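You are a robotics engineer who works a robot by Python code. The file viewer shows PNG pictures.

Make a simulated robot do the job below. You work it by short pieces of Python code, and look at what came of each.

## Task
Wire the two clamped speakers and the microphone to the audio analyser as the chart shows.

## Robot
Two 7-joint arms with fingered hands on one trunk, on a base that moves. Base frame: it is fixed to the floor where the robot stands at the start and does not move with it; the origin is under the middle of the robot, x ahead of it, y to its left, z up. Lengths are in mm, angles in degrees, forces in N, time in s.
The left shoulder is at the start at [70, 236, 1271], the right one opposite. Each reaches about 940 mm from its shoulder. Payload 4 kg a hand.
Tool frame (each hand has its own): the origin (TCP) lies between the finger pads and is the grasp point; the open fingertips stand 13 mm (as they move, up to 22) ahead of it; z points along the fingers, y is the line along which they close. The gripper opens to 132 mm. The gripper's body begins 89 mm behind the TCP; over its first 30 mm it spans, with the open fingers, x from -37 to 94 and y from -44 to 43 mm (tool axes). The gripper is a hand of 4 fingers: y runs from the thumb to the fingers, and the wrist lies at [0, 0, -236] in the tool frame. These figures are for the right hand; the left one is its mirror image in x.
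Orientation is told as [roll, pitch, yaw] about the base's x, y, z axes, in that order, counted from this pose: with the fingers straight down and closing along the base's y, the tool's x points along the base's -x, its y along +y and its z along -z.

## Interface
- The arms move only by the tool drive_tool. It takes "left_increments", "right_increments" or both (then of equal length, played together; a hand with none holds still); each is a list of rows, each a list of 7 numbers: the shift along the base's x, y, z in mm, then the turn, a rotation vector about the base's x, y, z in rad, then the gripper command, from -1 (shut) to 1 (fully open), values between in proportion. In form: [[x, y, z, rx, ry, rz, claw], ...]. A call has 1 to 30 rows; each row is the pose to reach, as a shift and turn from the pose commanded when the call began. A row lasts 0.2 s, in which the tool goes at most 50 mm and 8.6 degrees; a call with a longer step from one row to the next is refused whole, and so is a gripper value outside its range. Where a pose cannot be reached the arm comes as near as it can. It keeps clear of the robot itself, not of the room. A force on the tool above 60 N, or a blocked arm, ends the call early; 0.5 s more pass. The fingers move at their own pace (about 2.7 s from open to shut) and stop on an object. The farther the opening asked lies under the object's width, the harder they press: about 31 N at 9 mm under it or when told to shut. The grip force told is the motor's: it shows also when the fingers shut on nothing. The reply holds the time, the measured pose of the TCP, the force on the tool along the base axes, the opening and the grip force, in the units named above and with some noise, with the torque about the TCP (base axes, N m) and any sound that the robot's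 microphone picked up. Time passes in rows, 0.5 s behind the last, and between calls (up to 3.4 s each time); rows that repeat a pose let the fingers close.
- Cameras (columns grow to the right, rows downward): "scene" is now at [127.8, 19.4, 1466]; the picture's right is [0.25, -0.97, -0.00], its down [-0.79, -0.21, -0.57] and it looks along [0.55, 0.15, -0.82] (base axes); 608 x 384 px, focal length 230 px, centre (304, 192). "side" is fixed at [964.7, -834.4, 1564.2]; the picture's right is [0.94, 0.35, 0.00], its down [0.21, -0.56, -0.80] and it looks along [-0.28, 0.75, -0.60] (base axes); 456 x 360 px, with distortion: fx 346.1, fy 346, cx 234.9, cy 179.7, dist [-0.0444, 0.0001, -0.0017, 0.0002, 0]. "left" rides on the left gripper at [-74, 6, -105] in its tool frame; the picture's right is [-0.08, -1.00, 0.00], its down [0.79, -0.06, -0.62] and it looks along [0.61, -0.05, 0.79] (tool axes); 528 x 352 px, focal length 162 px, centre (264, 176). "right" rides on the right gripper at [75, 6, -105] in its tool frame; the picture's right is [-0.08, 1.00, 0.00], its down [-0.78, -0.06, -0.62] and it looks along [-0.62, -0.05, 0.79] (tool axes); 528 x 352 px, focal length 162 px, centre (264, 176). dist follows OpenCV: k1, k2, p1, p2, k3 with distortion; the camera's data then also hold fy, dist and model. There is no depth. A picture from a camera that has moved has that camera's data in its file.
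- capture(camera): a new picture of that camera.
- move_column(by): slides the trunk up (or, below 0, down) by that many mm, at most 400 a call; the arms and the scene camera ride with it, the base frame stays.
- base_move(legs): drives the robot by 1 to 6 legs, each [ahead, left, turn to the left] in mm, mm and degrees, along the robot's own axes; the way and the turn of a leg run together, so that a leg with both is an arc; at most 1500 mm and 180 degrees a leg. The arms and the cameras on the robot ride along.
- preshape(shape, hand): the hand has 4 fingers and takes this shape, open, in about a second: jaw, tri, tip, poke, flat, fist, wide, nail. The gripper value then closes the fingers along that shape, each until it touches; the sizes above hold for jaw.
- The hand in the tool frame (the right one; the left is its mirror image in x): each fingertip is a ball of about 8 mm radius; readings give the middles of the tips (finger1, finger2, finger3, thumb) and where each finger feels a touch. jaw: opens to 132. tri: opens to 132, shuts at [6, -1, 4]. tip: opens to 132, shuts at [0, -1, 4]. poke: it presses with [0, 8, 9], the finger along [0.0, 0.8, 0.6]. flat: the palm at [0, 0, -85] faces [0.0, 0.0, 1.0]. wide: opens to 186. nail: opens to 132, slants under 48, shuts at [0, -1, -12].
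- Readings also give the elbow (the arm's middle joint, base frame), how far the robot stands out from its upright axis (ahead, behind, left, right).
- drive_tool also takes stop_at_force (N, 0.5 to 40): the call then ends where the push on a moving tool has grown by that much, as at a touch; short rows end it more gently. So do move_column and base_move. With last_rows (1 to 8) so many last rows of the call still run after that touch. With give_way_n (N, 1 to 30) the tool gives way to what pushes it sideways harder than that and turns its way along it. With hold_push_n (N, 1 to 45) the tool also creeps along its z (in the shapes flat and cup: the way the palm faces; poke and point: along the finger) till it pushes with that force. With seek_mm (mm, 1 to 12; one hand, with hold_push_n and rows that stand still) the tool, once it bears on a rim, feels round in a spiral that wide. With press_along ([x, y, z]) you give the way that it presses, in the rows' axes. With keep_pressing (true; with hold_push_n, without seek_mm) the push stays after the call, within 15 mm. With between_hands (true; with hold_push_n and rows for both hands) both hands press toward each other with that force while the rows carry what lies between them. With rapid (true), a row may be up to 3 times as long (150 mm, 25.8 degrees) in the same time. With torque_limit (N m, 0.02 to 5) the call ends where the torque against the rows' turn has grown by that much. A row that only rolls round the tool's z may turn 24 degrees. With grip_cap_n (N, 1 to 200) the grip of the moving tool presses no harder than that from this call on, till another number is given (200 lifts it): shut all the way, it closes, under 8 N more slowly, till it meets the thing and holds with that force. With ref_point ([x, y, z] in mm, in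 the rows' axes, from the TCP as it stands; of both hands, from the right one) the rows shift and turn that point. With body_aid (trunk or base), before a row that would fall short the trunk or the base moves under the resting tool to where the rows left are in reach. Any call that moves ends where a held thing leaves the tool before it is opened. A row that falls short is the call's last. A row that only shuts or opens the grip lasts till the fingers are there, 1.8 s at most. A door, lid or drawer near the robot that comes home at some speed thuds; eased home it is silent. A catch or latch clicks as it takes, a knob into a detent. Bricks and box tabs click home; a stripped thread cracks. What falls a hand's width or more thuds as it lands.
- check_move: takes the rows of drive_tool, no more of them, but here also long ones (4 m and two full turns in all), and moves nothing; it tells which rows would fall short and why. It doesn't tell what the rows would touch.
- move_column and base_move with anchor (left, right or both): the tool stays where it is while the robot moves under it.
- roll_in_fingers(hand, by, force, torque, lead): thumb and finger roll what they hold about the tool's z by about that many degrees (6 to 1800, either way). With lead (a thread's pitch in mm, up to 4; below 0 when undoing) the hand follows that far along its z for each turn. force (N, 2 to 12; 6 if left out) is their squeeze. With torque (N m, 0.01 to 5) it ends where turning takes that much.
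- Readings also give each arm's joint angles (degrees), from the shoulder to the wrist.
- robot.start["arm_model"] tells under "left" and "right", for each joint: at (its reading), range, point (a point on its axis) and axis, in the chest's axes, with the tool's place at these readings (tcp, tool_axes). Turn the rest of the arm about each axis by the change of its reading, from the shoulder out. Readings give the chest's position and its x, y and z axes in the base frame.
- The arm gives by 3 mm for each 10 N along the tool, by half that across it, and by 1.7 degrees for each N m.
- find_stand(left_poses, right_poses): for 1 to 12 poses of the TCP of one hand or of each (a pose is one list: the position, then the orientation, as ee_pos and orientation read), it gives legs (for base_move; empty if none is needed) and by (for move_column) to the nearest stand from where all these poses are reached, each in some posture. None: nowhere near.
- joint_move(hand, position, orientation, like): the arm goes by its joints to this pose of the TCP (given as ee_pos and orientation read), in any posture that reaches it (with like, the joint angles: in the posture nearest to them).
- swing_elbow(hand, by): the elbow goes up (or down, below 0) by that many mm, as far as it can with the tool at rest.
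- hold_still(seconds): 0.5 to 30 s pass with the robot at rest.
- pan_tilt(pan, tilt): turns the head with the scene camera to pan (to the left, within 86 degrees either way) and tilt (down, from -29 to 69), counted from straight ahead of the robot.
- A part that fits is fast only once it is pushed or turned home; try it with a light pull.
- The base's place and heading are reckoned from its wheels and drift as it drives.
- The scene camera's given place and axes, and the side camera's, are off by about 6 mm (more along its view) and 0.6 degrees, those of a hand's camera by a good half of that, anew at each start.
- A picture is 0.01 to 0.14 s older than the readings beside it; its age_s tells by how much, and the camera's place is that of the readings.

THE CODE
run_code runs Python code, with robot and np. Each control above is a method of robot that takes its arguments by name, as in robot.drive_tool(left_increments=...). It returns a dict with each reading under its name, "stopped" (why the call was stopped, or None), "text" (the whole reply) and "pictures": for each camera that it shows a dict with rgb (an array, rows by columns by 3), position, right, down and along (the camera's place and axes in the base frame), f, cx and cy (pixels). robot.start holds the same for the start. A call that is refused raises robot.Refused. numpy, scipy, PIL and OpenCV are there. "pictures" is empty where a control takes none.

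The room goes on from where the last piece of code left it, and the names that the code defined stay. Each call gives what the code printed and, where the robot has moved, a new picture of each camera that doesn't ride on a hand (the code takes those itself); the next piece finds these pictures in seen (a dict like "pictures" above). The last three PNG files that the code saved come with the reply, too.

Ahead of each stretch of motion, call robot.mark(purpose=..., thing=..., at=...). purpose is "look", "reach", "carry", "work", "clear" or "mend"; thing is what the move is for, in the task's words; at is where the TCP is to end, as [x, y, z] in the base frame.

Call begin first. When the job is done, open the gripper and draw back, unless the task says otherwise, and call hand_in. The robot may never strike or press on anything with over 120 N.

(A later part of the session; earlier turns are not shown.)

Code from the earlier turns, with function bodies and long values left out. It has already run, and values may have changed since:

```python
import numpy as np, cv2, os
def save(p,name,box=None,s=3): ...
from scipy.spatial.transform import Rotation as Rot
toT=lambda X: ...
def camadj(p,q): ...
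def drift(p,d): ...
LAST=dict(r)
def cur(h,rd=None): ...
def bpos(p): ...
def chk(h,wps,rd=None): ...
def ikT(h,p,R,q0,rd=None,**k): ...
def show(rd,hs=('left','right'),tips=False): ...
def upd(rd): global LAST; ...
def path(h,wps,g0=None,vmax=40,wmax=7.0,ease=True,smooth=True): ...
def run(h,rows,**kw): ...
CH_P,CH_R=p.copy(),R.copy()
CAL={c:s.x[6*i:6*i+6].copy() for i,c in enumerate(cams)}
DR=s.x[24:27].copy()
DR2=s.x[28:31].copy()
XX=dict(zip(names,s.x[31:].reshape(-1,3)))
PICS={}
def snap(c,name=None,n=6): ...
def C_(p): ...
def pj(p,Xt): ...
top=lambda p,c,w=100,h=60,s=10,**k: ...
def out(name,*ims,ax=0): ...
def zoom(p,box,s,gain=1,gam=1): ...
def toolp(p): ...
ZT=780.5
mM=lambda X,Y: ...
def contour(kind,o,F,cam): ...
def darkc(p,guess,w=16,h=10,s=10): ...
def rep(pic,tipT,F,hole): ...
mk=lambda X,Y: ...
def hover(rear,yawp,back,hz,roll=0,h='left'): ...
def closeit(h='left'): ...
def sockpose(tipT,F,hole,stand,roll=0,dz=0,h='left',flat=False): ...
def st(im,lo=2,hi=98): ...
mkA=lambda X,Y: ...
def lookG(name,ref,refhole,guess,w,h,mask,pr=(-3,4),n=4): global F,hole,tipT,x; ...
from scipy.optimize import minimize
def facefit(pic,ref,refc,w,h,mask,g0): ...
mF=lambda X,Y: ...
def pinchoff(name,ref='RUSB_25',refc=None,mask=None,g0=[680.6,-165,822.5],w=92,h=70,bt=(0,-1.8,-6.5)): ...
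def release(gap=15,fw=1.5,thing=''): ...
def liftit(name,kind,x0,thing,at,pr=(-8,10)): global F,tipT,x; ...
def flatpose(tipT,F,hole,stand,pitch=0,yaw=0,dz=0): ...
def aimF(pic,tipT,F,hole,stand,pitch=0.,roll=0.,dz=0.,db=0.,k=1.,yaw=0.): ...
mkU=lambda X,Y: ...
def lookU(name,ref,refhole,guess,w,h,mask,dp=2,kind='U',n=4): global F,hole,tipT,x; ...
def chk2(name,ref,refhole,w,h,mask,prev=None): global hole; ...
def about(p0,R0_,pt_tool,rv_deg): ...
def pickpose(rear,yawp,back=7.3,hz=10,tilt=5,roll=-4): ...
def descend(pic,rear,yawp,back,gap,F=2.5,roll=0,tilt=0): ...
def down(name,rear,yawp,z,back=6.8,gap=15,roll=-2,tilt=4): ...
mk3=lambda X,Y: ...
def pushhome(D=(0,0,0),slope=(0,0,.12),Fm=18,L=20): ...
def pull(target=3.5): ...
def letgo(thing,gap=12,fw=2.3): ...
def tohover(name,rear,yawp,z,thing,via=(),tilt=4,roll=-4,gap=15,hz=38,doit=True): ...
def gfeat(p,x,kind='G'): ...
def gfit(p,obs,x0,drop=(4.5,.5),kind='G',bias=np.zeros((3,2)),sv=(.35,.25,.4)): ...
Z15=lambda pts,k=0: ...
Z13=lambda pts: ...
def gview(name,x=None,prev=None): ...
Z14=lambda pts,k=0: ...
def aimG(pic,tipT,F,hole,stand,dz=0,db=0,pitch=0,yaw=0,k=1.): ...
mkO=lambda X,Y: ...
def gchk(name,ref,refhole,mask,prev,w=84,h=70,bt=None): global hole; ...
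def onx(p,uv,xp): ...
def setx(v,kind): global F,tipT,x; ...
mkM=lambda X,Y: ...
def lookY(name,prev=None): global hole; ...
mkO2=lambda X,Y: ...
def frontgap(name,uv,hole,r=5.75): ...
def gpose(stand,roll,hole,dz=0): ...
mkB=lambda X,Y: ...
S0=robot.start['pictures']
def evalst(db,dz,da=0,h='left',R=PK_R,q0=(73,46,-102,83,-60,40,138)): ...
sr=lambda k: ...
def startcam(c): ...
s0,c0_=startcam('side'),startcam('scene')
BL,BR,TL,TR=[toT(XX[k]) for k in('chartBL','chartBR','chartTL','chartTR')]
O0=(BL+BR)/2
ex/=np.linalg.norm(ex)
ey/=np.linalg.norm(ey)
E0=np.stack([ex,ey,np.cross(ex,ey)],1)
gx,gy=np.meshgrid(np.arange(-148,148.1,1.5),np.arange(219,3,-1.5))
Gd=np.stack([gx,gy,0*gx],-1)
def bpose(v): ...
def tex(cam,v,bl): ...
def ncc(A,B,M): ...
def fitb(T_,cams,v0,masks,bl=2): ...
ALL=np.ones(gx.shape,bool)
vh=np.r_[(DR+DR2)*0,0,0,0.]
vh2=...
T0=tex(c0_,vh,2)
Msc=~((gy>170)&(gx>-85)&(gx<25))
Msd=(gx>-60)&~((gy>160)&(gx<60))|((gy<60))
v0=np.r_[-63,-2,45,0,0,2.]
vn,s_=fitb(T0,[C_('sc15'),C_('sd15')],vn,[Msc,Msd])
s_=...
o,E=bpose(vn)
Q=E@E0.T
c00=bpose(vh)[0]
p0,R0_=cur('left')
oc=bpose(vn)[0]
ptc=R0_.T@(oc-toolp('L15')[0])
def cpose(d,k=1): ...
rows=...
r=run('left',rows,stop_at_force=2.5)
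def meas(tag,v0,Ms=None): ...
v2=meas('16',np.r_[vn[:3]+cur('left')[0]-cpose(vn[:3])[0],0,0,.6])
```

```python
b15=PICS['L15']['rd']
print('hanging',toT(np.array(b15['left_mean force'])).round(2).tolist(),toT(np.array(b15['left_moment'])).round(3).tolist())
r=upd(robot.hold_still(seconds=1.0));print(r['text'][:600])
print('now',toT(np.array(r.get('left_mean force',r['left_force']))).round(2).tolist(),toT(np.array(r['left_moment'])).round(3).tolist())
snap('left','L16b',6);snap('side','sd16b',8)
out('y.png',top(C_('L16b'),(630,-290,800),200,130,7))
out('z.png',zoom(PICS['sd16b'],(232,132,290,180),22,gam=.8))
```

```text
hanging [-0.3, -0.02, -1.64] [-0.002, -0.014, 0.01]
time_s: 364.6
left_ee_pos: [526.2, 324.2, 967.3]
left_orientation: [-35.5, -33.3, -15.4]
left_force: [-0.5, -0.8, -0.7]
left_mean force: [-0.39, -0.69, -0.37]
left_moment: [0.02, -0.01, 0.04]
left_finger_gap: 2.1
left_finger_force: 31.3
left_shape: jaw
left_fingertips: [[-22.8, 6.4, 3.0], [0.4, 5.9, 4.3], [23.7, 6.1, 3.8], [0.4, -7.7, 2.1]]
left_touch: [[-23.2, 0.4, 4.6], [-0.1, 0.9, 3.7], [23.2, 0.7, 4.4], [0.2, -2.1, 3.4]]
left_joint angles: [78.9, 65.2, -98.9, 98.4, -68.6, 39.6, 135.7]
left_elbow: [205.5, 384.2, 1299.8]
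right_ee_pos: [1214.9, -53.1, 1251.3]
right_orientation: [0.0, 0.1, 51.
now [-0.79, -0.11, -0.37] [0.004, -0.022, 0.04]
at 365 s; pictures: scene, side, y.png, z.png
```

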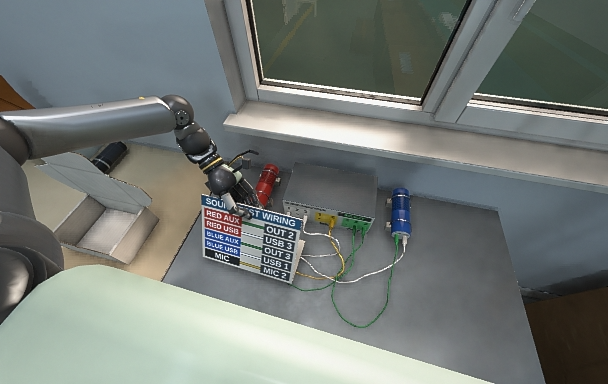

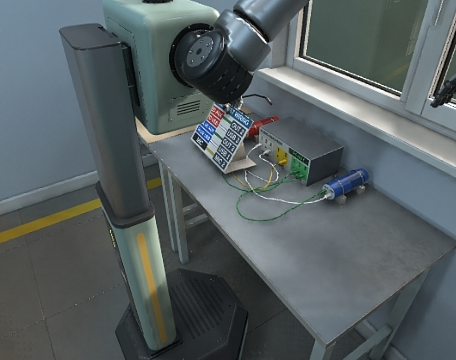

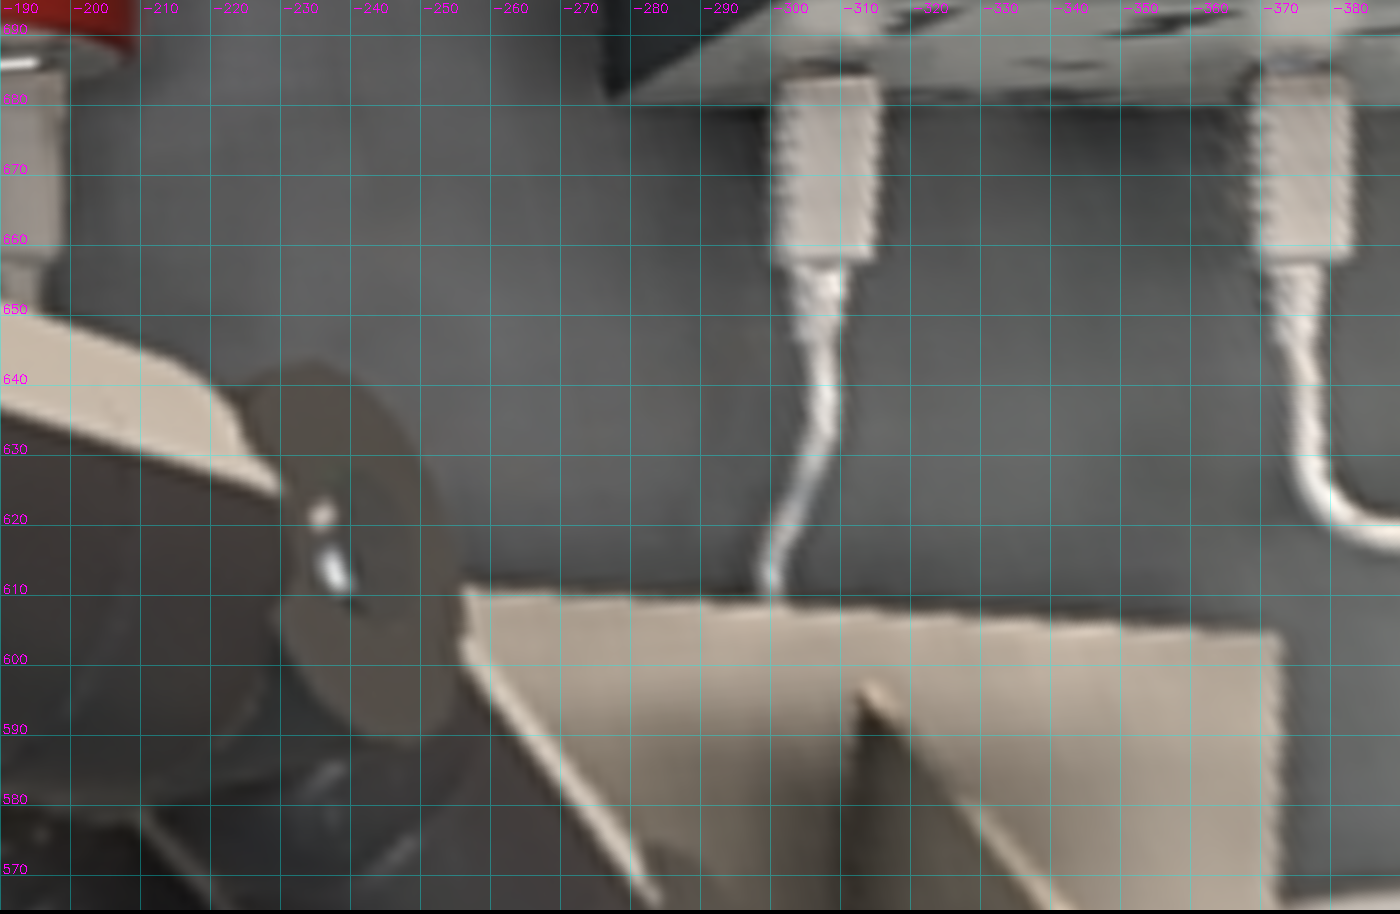

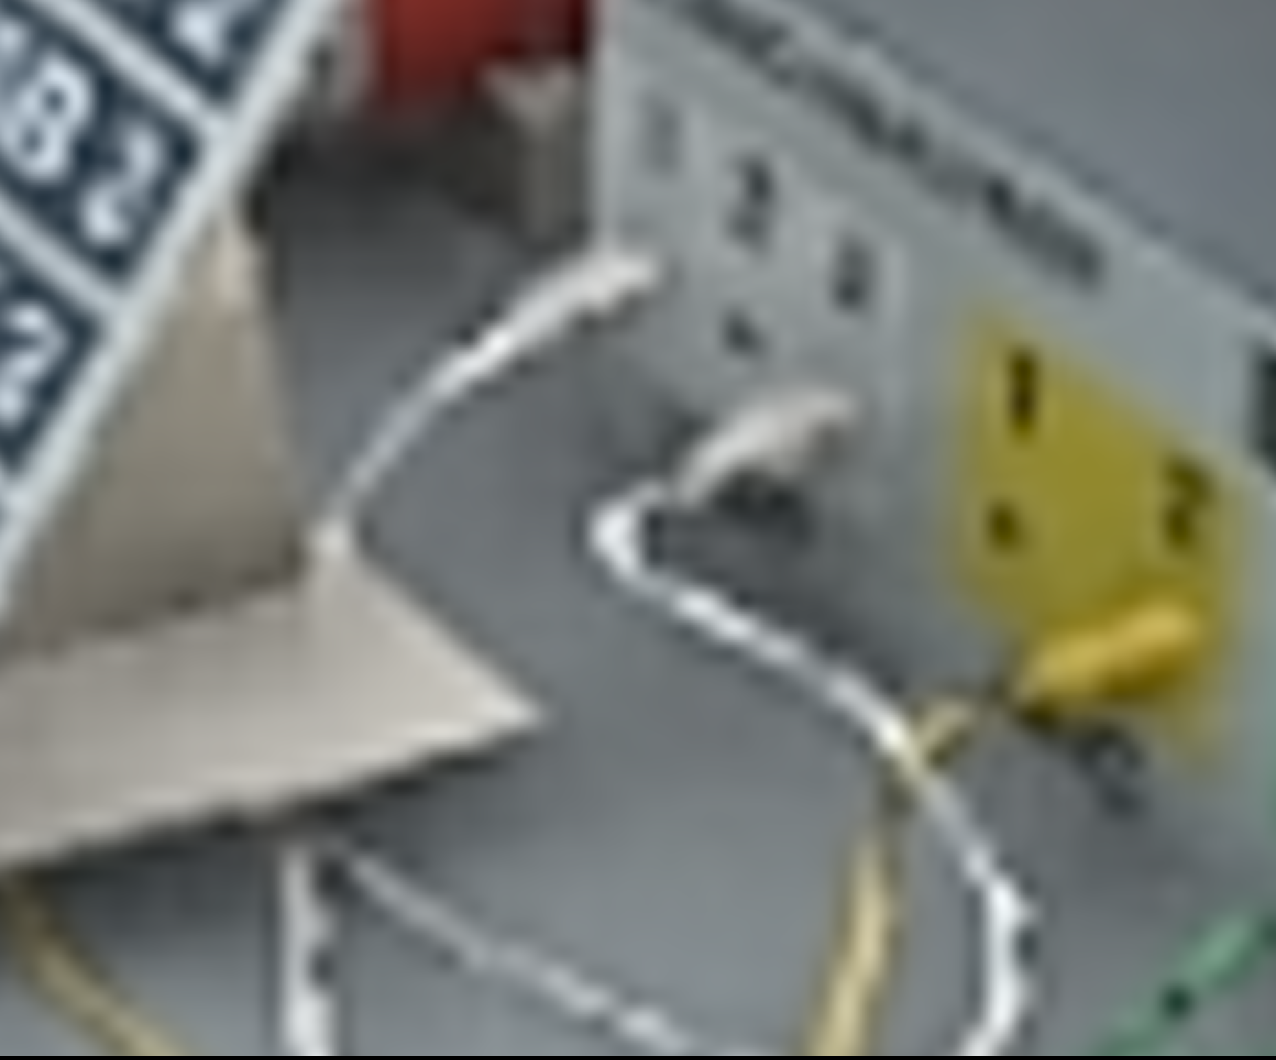

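```python
p0,R0_=cur('left');rv=-4.5*R0_[:,0];rows=[]
for k in np.linspace(0,1,9)[1:]:
    p1,R1=about(p0,R0_,(0,0,4),rv*k);rows.append((p1+np.array([12,-5,-3.])*k,R1,-1))
robot.mark(purpose='carry',thing='chart back to its place',at=bpos(rows[-1][0]))
r=run('left',rows+[rows[-1]]*3,stop_at_force=4);show(r,['left'],True)
if 'left_mean force' in r: print('mean',toT(np.array(r['left_mean force'])).round(2).tolist())
v3=meas('17',v2+[17,0,-3,1,-3,2])
out('y.png',top(C_('L17'),(630,-290,800),200,130,7))
```

```text
left t 367.1 pos [ 588.2 -224.8  966.9] F [-1.  -0.2  2. ] M [0.01, 0.04, 0.01] gap 1.8 ff 31.1 q [78, 67, -97, 101, -65, 36, 139]
  tips [[-23.1, 7.3, 4.6], [0.4, 5.9, 4.3], [23.7, 6.1, 3.8], [0.4, -7.7, 2.1]]
  >> None | left_mean force: [-0.57, -1.25, 1.95] | left_touch: [[-23.2, 1.8, 3.6], [-0.2, 0.4, 2.7], [23.1, -0.4, 2.9], [0.3, -2.2, 3.0]] | right_mean force: [-0.01, 0.08, -0.18] | left joints allow a turn about the tool's z of: [320.0, -30.0]
mean [-1.34, -0.3, 1.95]
chart offset [-32.6  -2.5  18.5  -0.3   5.3  -1.5] 0.964
   foot centre [-41.4  -3.4  17.1] 44.9
   front edge [-41.1  -1.5  24. ] 47.6
   com [-36.3  -2.8  17.9] 40.6
   board centre [-32.6  -2.5  18.5] 37.6
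   top [-23.8  -3.5  12.8] 27.3
at 367 s; pictures: scene, side, l.png, b.png, y.png
```

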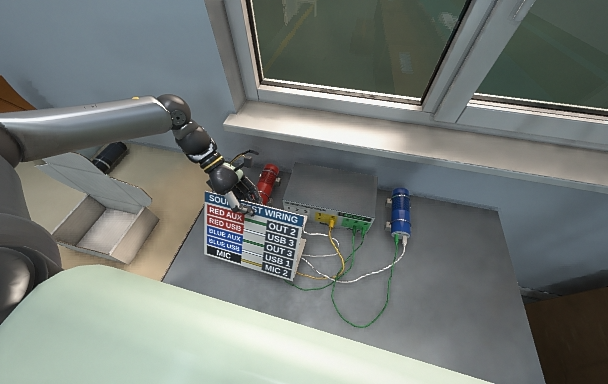

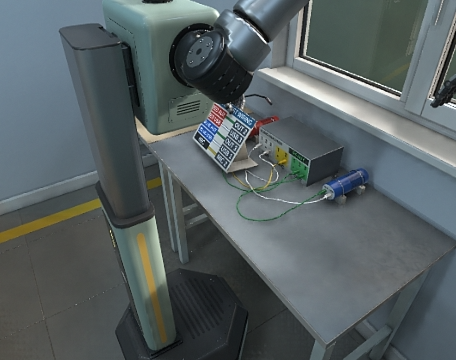

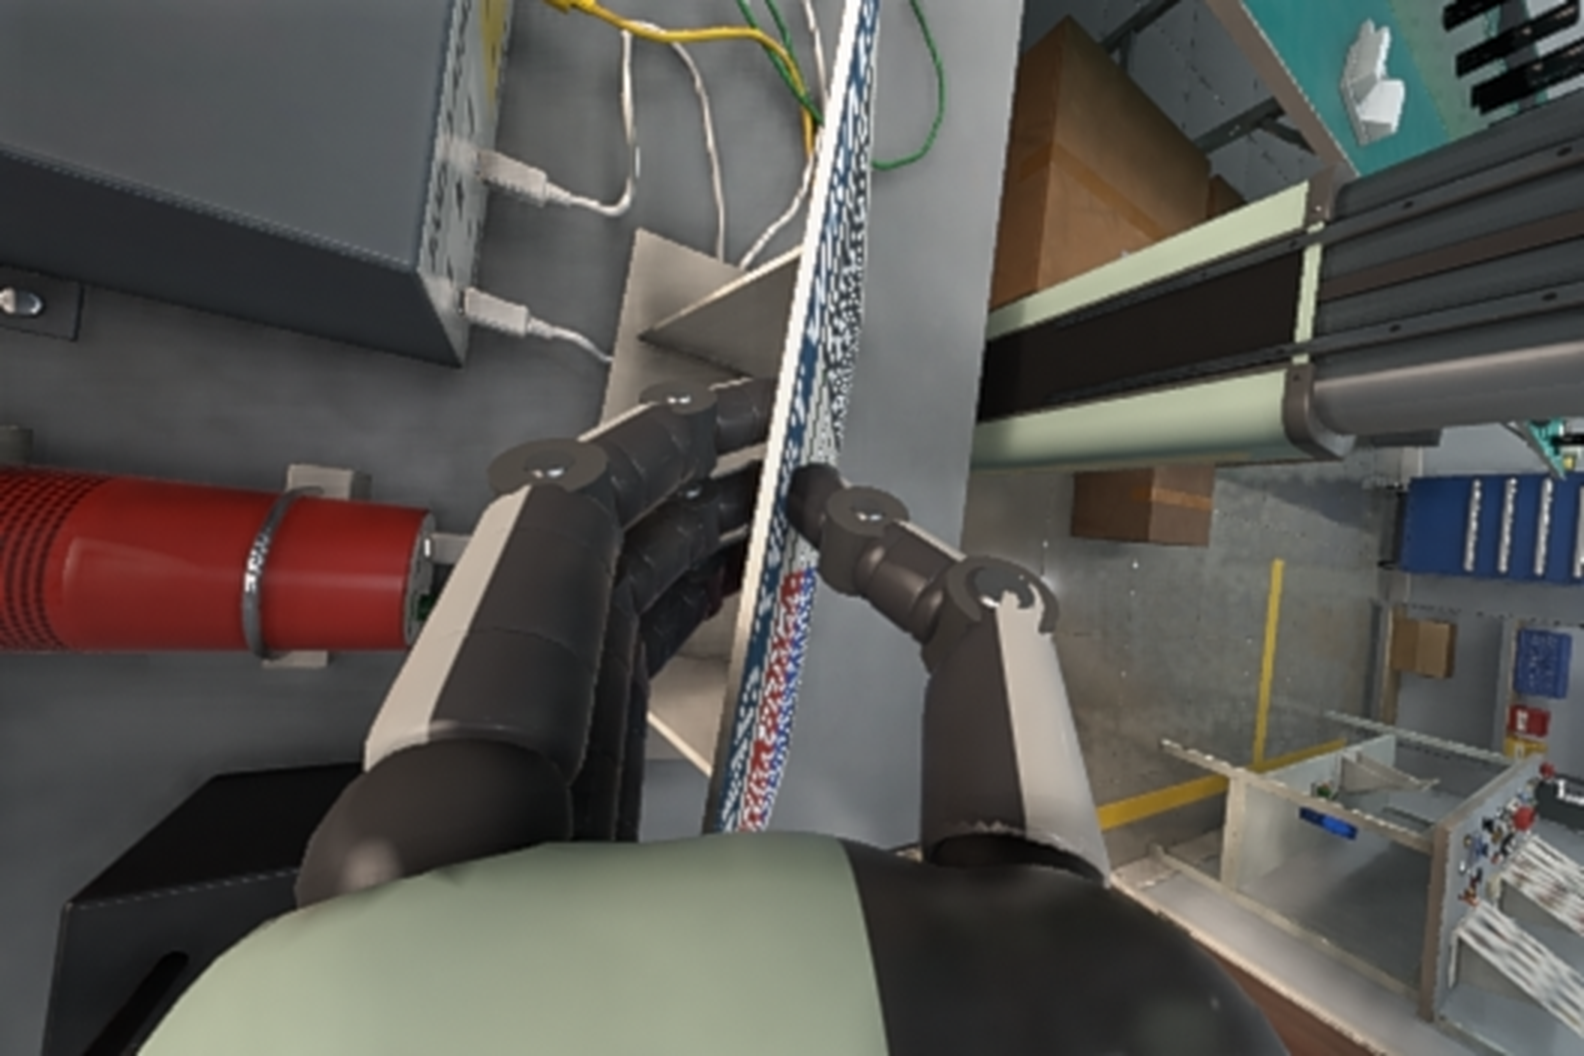

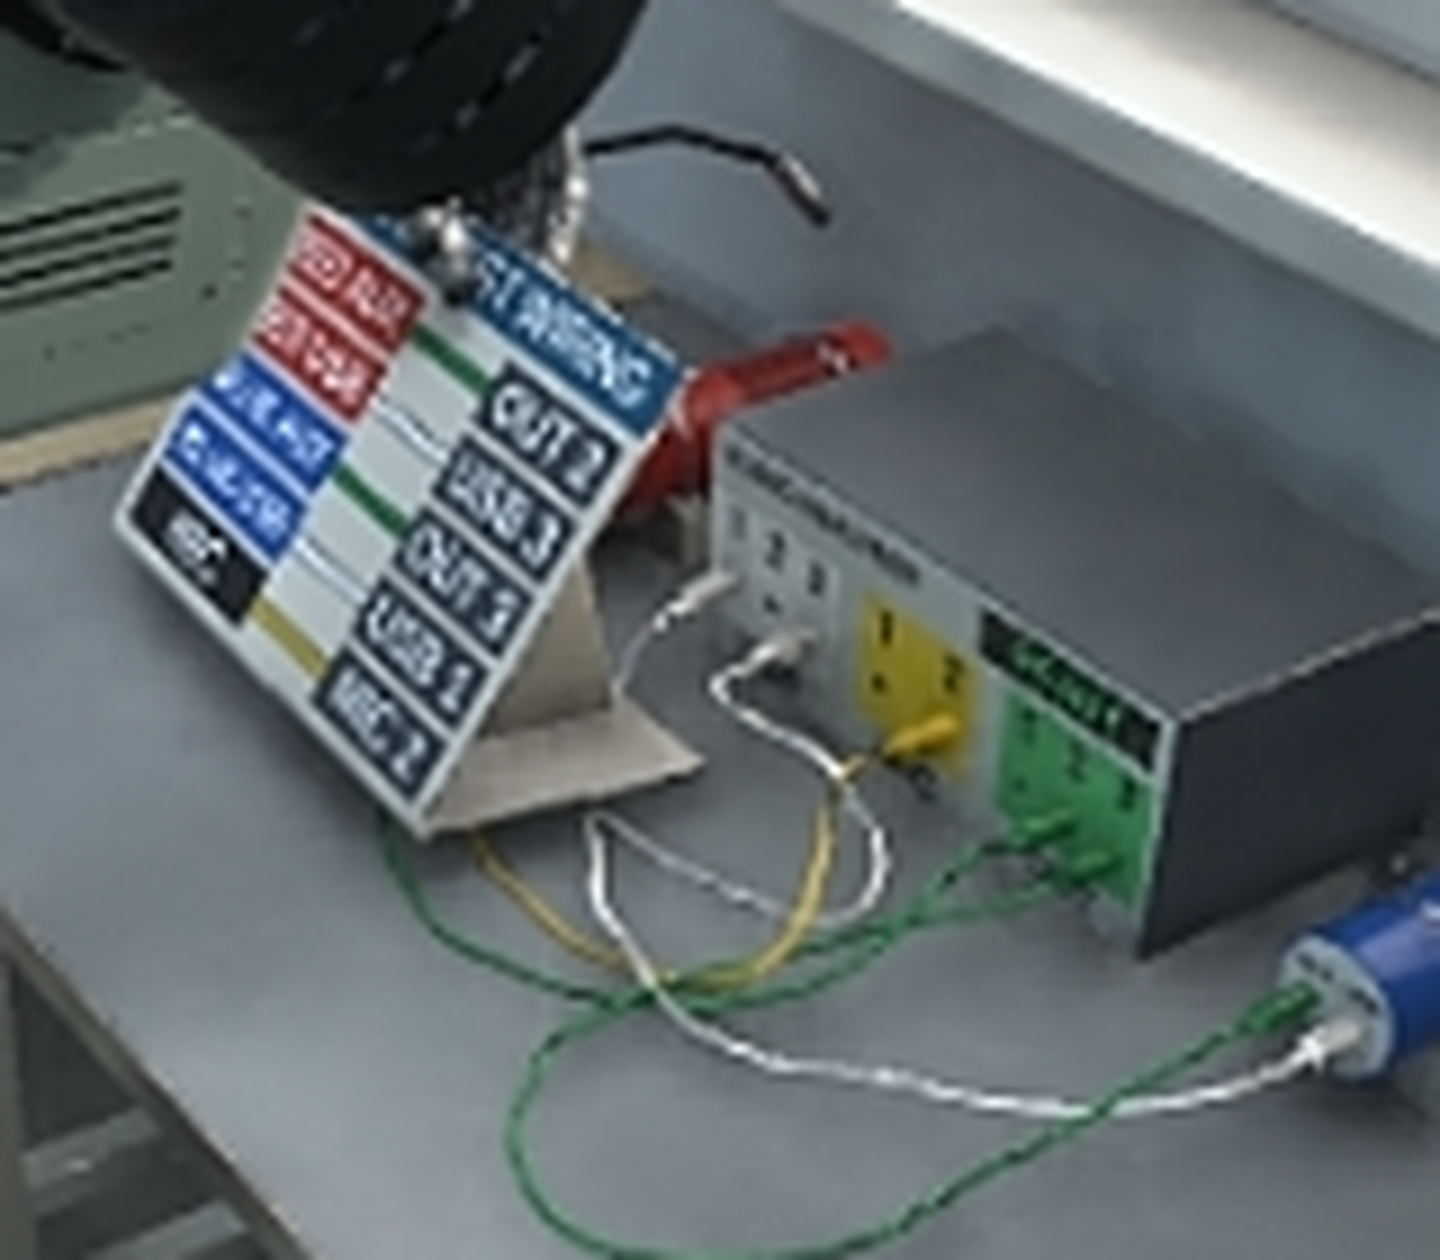

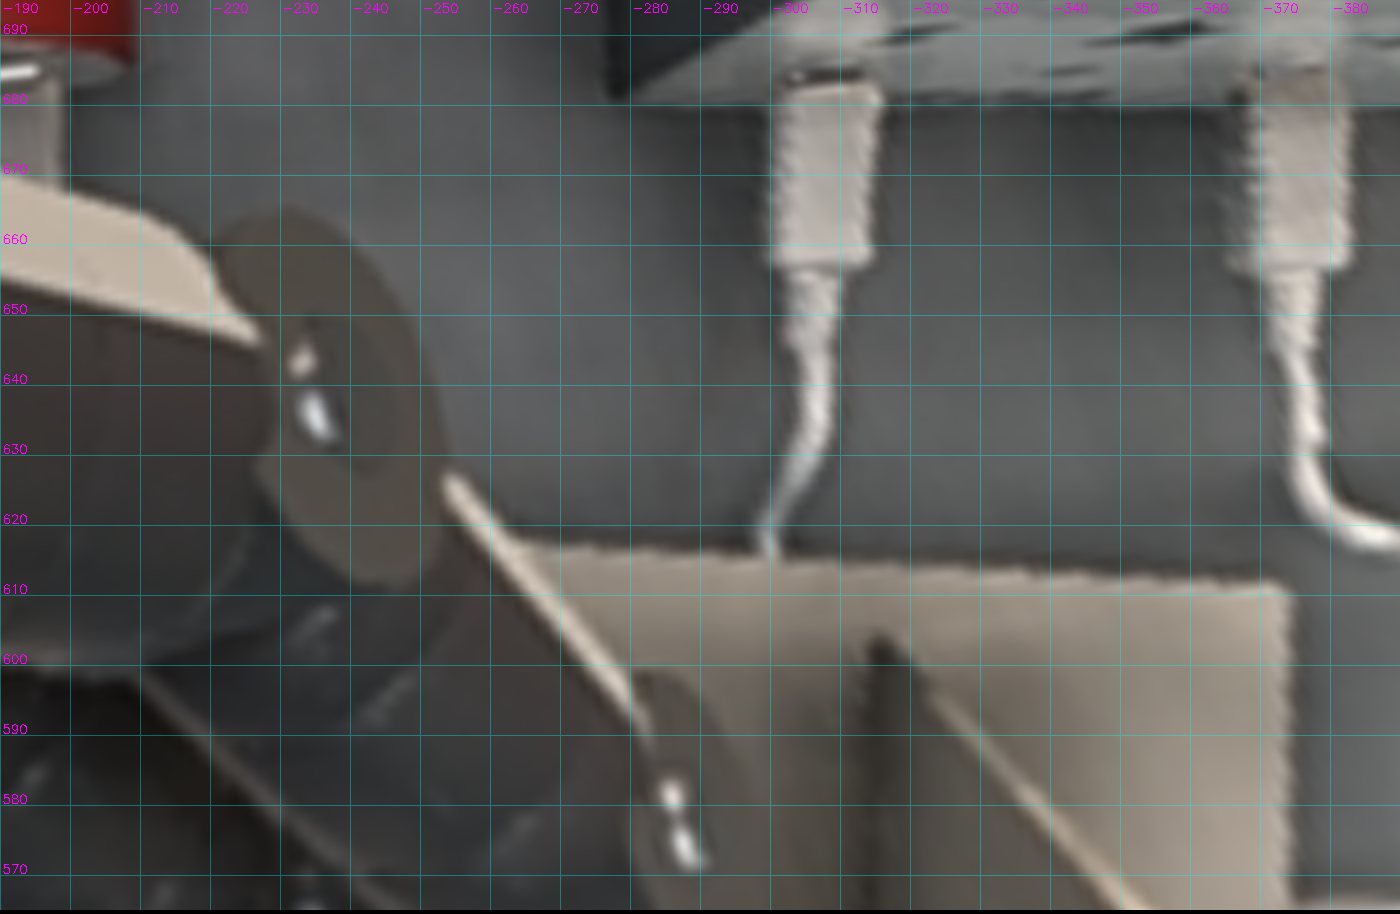

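```python
p0,R0_=cur('left');rv=4.5*R0_[:,0];rows=[]
for k,d in((.1,[-1,0,4]),(.3,[-4,1,11]),(.6,[-8,3,21]),(.9,[-11,4,30]),(1,[-12,5,34])):
    p1,R1=about(p0,R0_,(0,0,4),rv*k);rows.append((p1+np.array(d,float),R1,-1))
robot.mark(purpose='mend',thing='chart: take its weight off the cords',at=bpos(rows[-1][0]))
r=run('left',rows+[rows[-1]]*2);show(r,['left'],True)
print('mean',toT(np.array(r['left_mean force'])).round(2).tolist())
v4=meas('18',v3+[-18,4,34,0,0,0])
out('y.png',top(C_('L18'),(640,-270,822),260,100,7),top(C_('L15'),(640,-270,822),260,100,7))
```

```text
left t 368.6 pos [ 575.3 -220.5 1001. ] F [ 0.  -0.2 -1.5] M [0.0, -0.05, 0.01] gap 1.8 ff 30.7 q [81, 68, -96, 101, -72, 41, 137]
  tips [[-23.1, 7.3, 4.6], [0.4, 5.9, 4.3], [23.7, 6.1, 3.8], [0.4, -7.7, 2.1]]
  >> None | left_mean force: [-0.32, 0.02, -1.09] | left_touch: [[-23.9, 2.5, 3.0], [-0.5, 0.4, 3.2], [23.6, 1.4, 4.0], [0.5, -1.8, 2.4]] | right_mean force: [0.48, -0.05, 0.2] | left joints allow a turn about the tool's z of: [320.0, -30.0]
mean [-0.18, 0.27, -1.09]
chart offset [-44.1   2.8  51.1  -0.8   4.3  -1.3] 0.962
   foot centre [-51.2   1.   49.9] 71.5
   front edge [-51.1   2.7  55.5] 75.4
   com [-47.1   2.1  50.6] 69.2
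   board centre [-44.1   2.8  51.1] 67.6
   top [-37.    2.8  46.5] 59.5
at 369 s; pictures: scene, side, l.png, b.png, y.png
```

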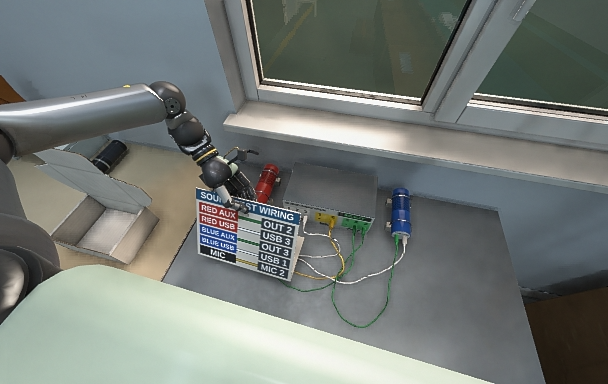

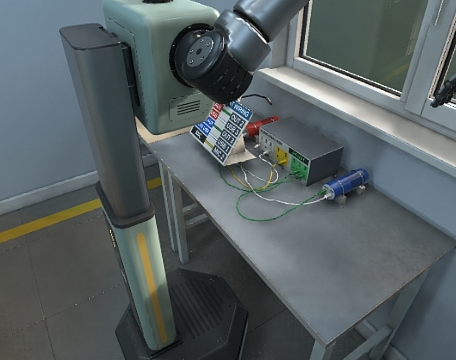

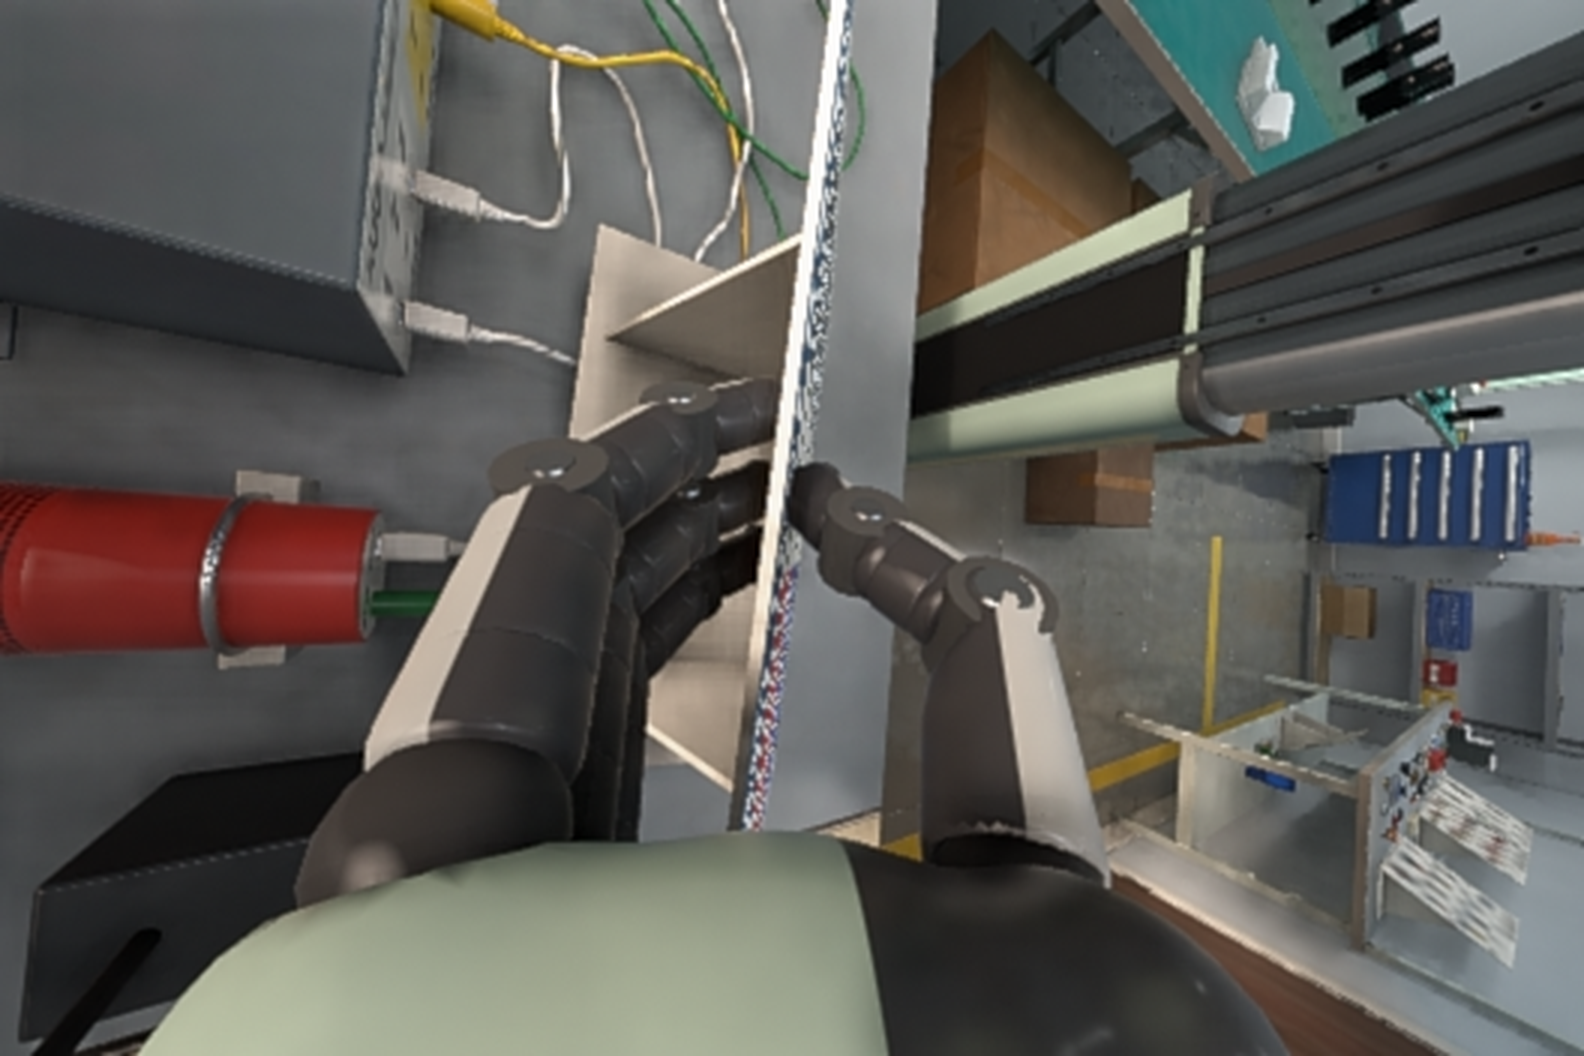

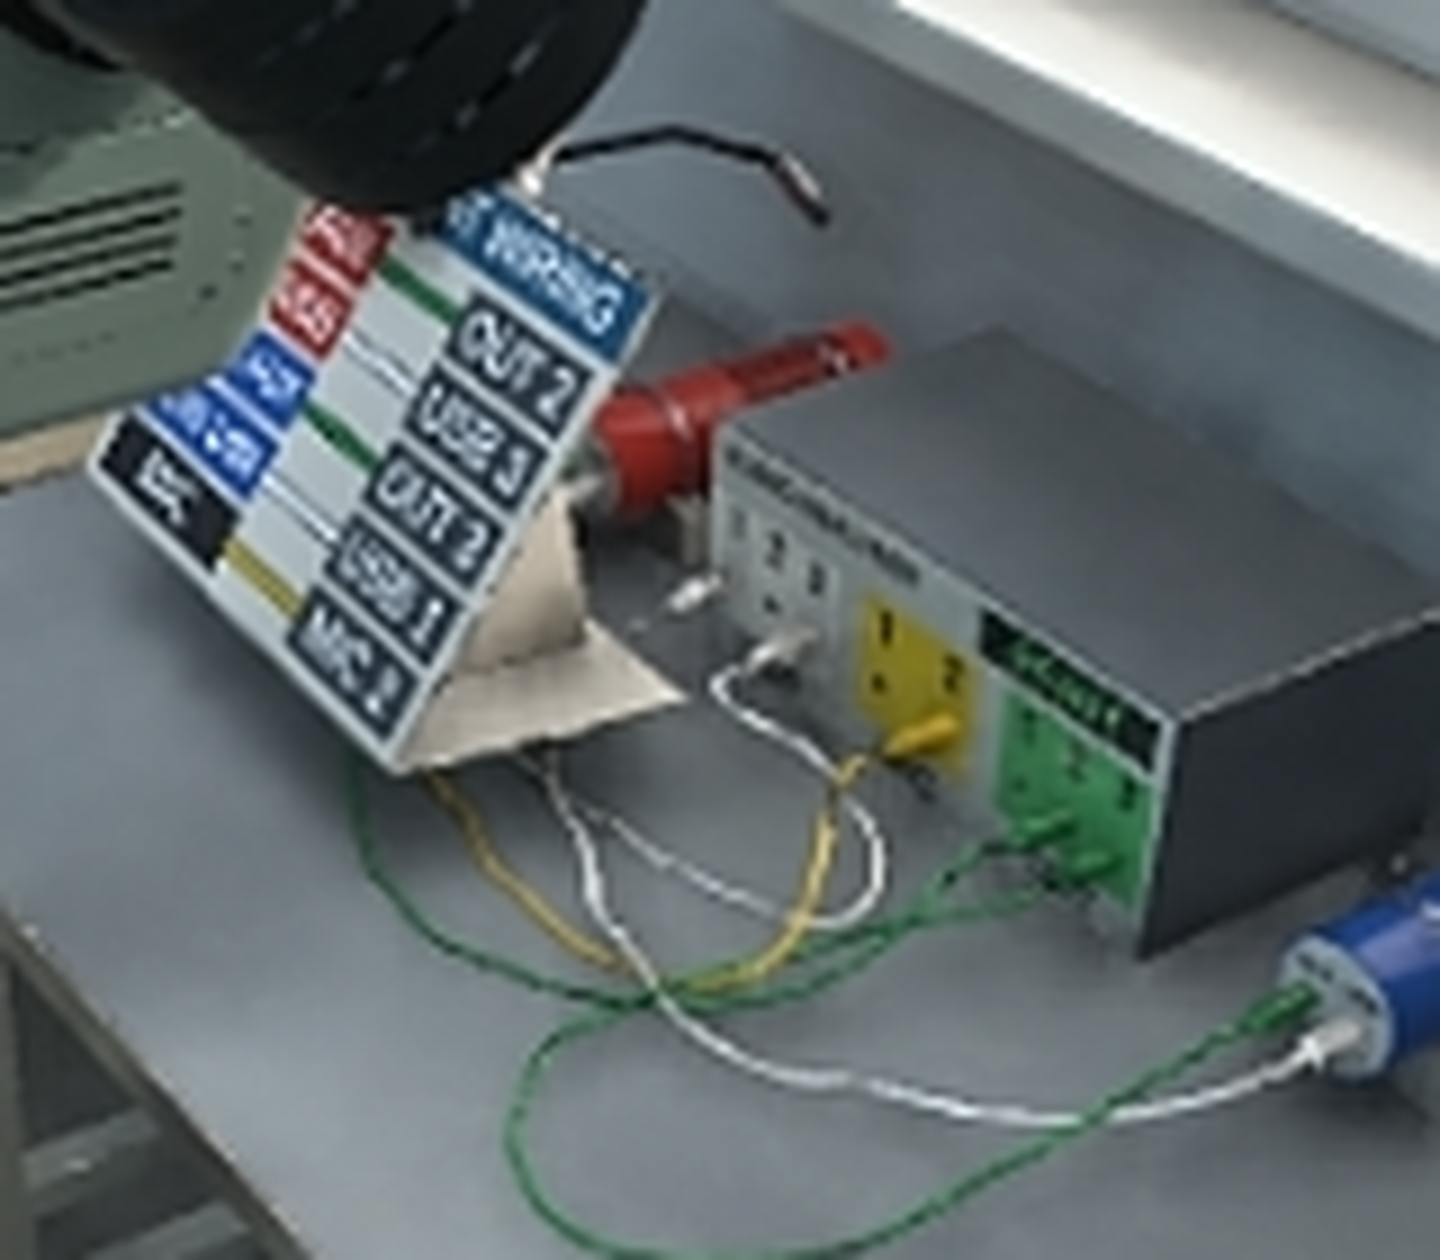

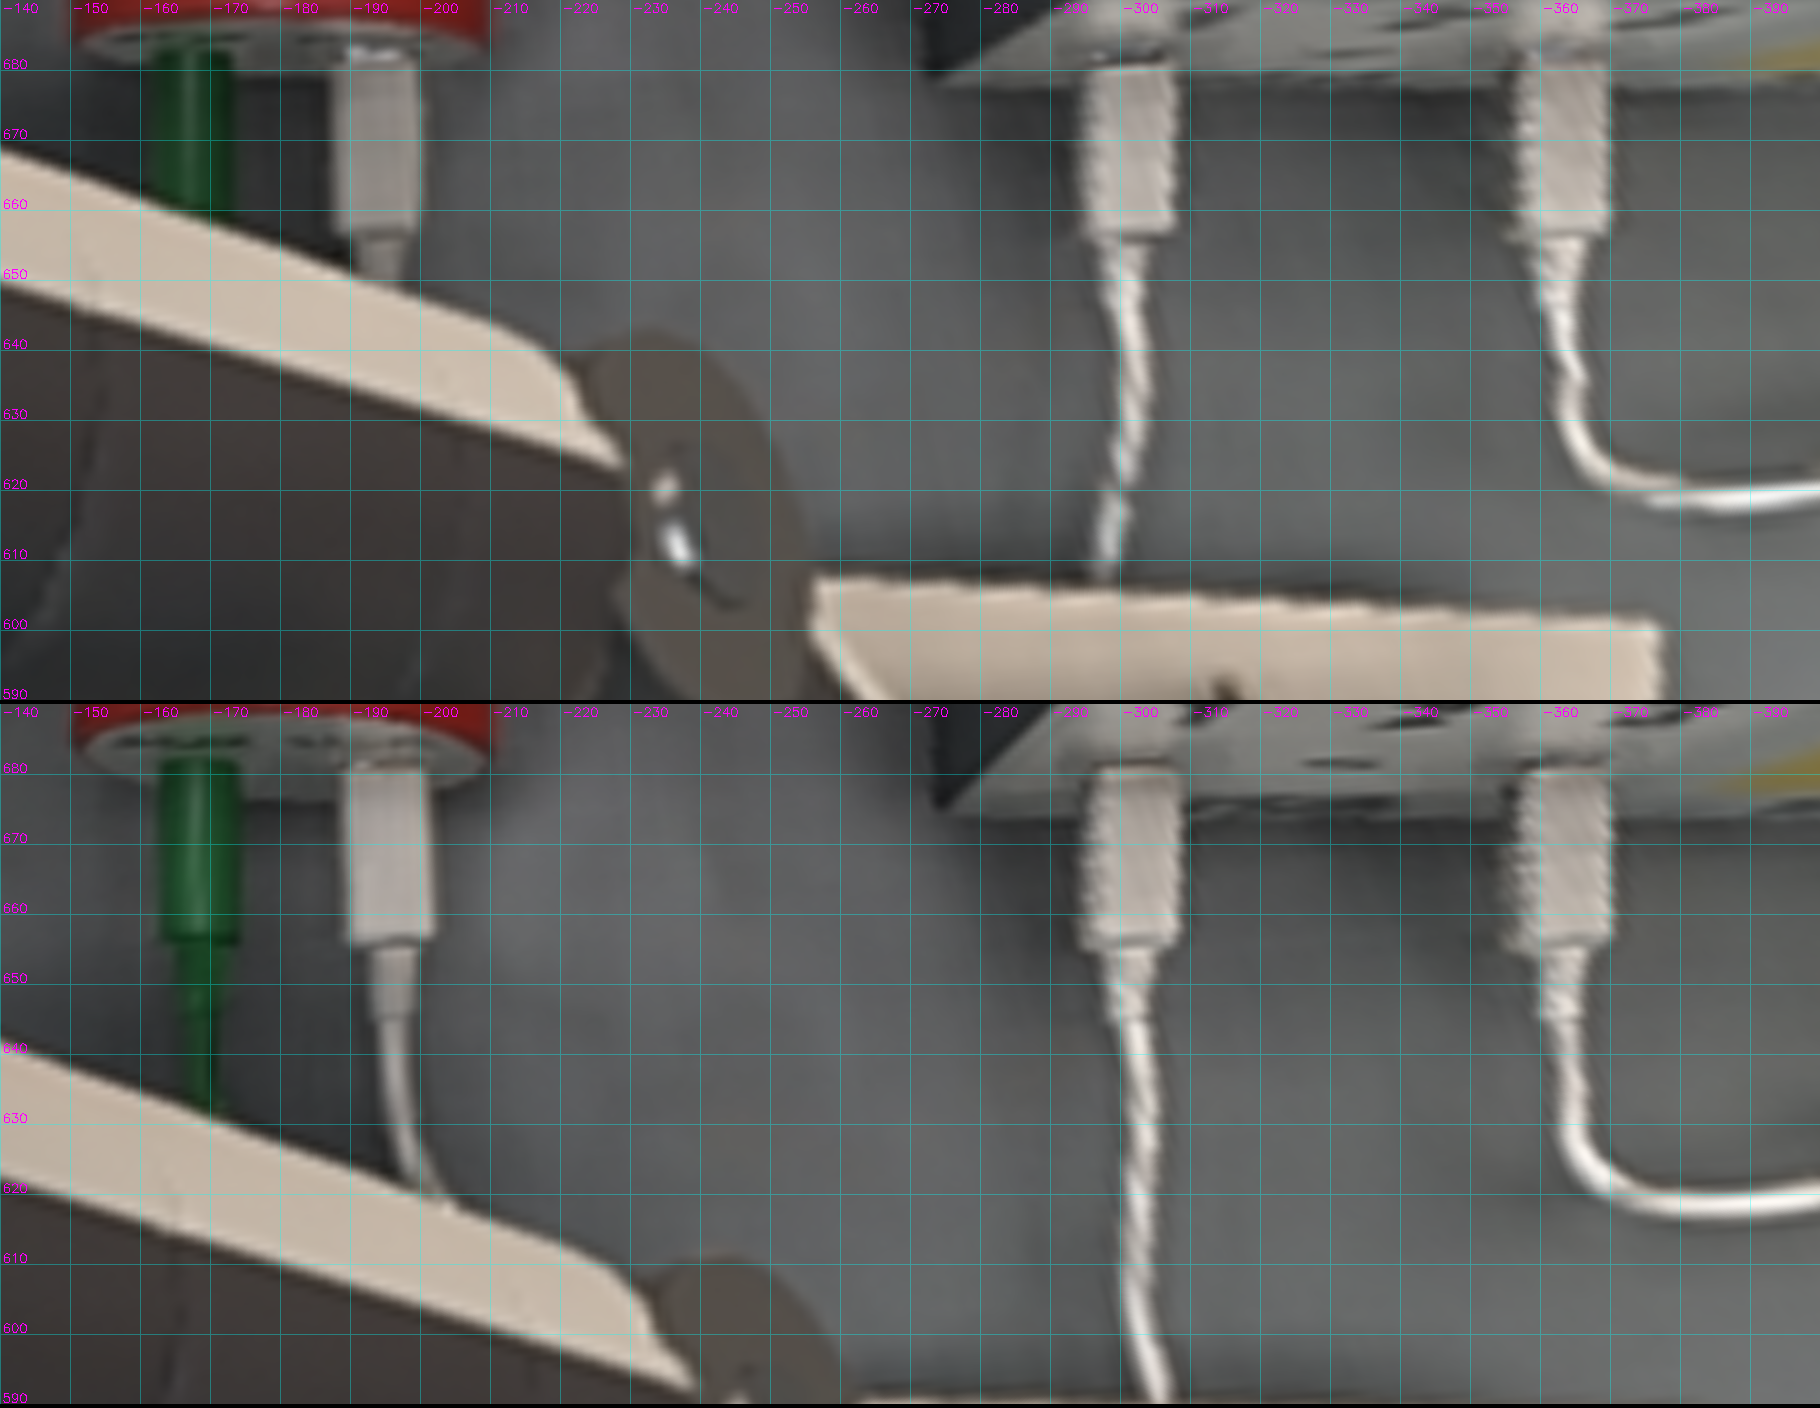

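```python
ptn,Rtn=toolp('L18');p0,R0_=cur('left')
o4,E4=bpose(v4);Q4=E4@E0.T
FE=np.array([O0[0],O0[1],ZT]);RE=np.array([658.,-225,ZT])
tf=lambda pt:Rtn.T@(o4+Q4@(np.array(pt,float)-c00)-ptn)     # chart point (as at home) -> tool frame
Qt=Rtn.T@Q4
def place(f,db,h,pitch,yaw=1.,roll=0.):
    Q=Rot.from_euler('xyz',[roll,pitch,yaw],degrees=True).as_matrix();R=Q@Qt.T
    P=FE+[f,db,h]-R@tf(FE)
    return P+(p0-ptn),R@Rtn.T@R0_,-1
W=[place(-22,0,42,-6),place(6,-2,26,-15),place(12,-3,17,-17)]
rowsA=path('left',W,vmax=10,wmax=3.5)
rowsB=[place(12,-3,h,-17) for h in np.arange(15,-3,-2.)]
q=np.array(LAST['left_joint angles'])
for p,R,g_ in rowsA+rowsB[::3]:
    q,e,m=ikT('left',p,R,q,it=10,k=.3);pp_=p-(p0-ptn);RR=R@R0_.T@Rtn
    fe,re=pp_+RR@tf(FE),pp_+RR@tf(RE)
    zz=lambda a:np.interp(a,[fe[0],re[0]],[fe[2],re[2]],right=np.nan)
    print(p,q.round(),round(e,1),round(m),'front',fe.round(),'rear',re.round(),'z@620,644,655',np.round([zz(620),zz(644),zz(655)]))
t=chk('left',[(p,R) for p,R,_ in rowsA+rowsB]);print(t.split('\nleft fingertips')[0])
out('y.png',top(C_('sc13'),(560,-240,785),360,200,5,grid=20))
```

```text
[ 575.  -220.7 1001.5] [ 83.  68. -98. 102. -70.  40. 138.] 0.0 14 front [ 461. -220.  834.] rear [ 610. -225.  826.] z@620,644,655 [nan nan nan]
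[ 574.3 -221.  1003. ] [ 83.  70. -98. 105. -67.  38. 139.] 0.0 17 front [ 469. -221.  830.] rear [ 618. -224.  829.] z@620,644,655 [nan nan nan]
[ 573.5 -221.4 1004.7] [ 82.  73. -96. 109. -65.  35. 140.] 0.0 19 front [ 479. -221.  826.] rear [ 627. -223.  834.] z@620,644,655 [833.  nan  nan]
[ 572.8 -222.  1005.2] [ 80.  75. -94. 112. -63.  32. 141.] 0.0 21 front [ 489. -222.  821.] rear [ 637. -223.  838.] z@620,644,655 [836.  nan  nan]
[ 572.1 -222.8 1004.1] [ 79.  77. -93. 114. -61.  30. 140.] 0.0 23 front [ 499. -223.  815.] rear [ 646. -223.  841.] z@620,644,655 [836. 840.  nan]
[ 571.3 -223.8 1001.9] [ 77.  79. -91. 117. -59.  27. 139.] 0.0 25 front [ 510. -224.  809.] rear [ 655. -224.  843.] z@620,644,655 [835. 841.  nan]
[ 570.6 -224.9  997.5] [ 74.  81. -90. 119. -56.  24. 138.] 0.0 25 front [ 518. -225.  801.] rear [ 661. -225.  843.] z@620,644,655 [831. 838. 841.]
[ 570.2 -225.4  994.3] [ 73.  81. -89. 119. -56.  23. 137.] 0.0 25 front [ 521. -225.  797.] rear [ 664. -226.  841.] z@620,644,655 [828. 835. 838.]
[ 570.2 -225.4  992.3] [ 71.  81. -87. 119. -56.  23. 137.] 0.0 25 front [ 521. -225.  795.] rear [ 664. -226.  839.] z@620,644,655 [826. 833. 836.]
[ 570.2 -225.4  986.3] [ 70.  80. -87. 118. -55.  23. 136.] 0.0 26 front [ 521. -225.  789.] rear [ 664. -226.  833.] z@620,644,655 [820. 827. 830.]
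[ 570.2 -225.4  980.3] [ 68.  80. -86. 118. -55.  22. 136.] 0.0 26 front [ 521. -225.  783.] rear [ 664. -226.  827.] z@620,644,655 [814. 821. 824.]
every row is in reach
at 369 s; pictures: scene, side, y.png
```

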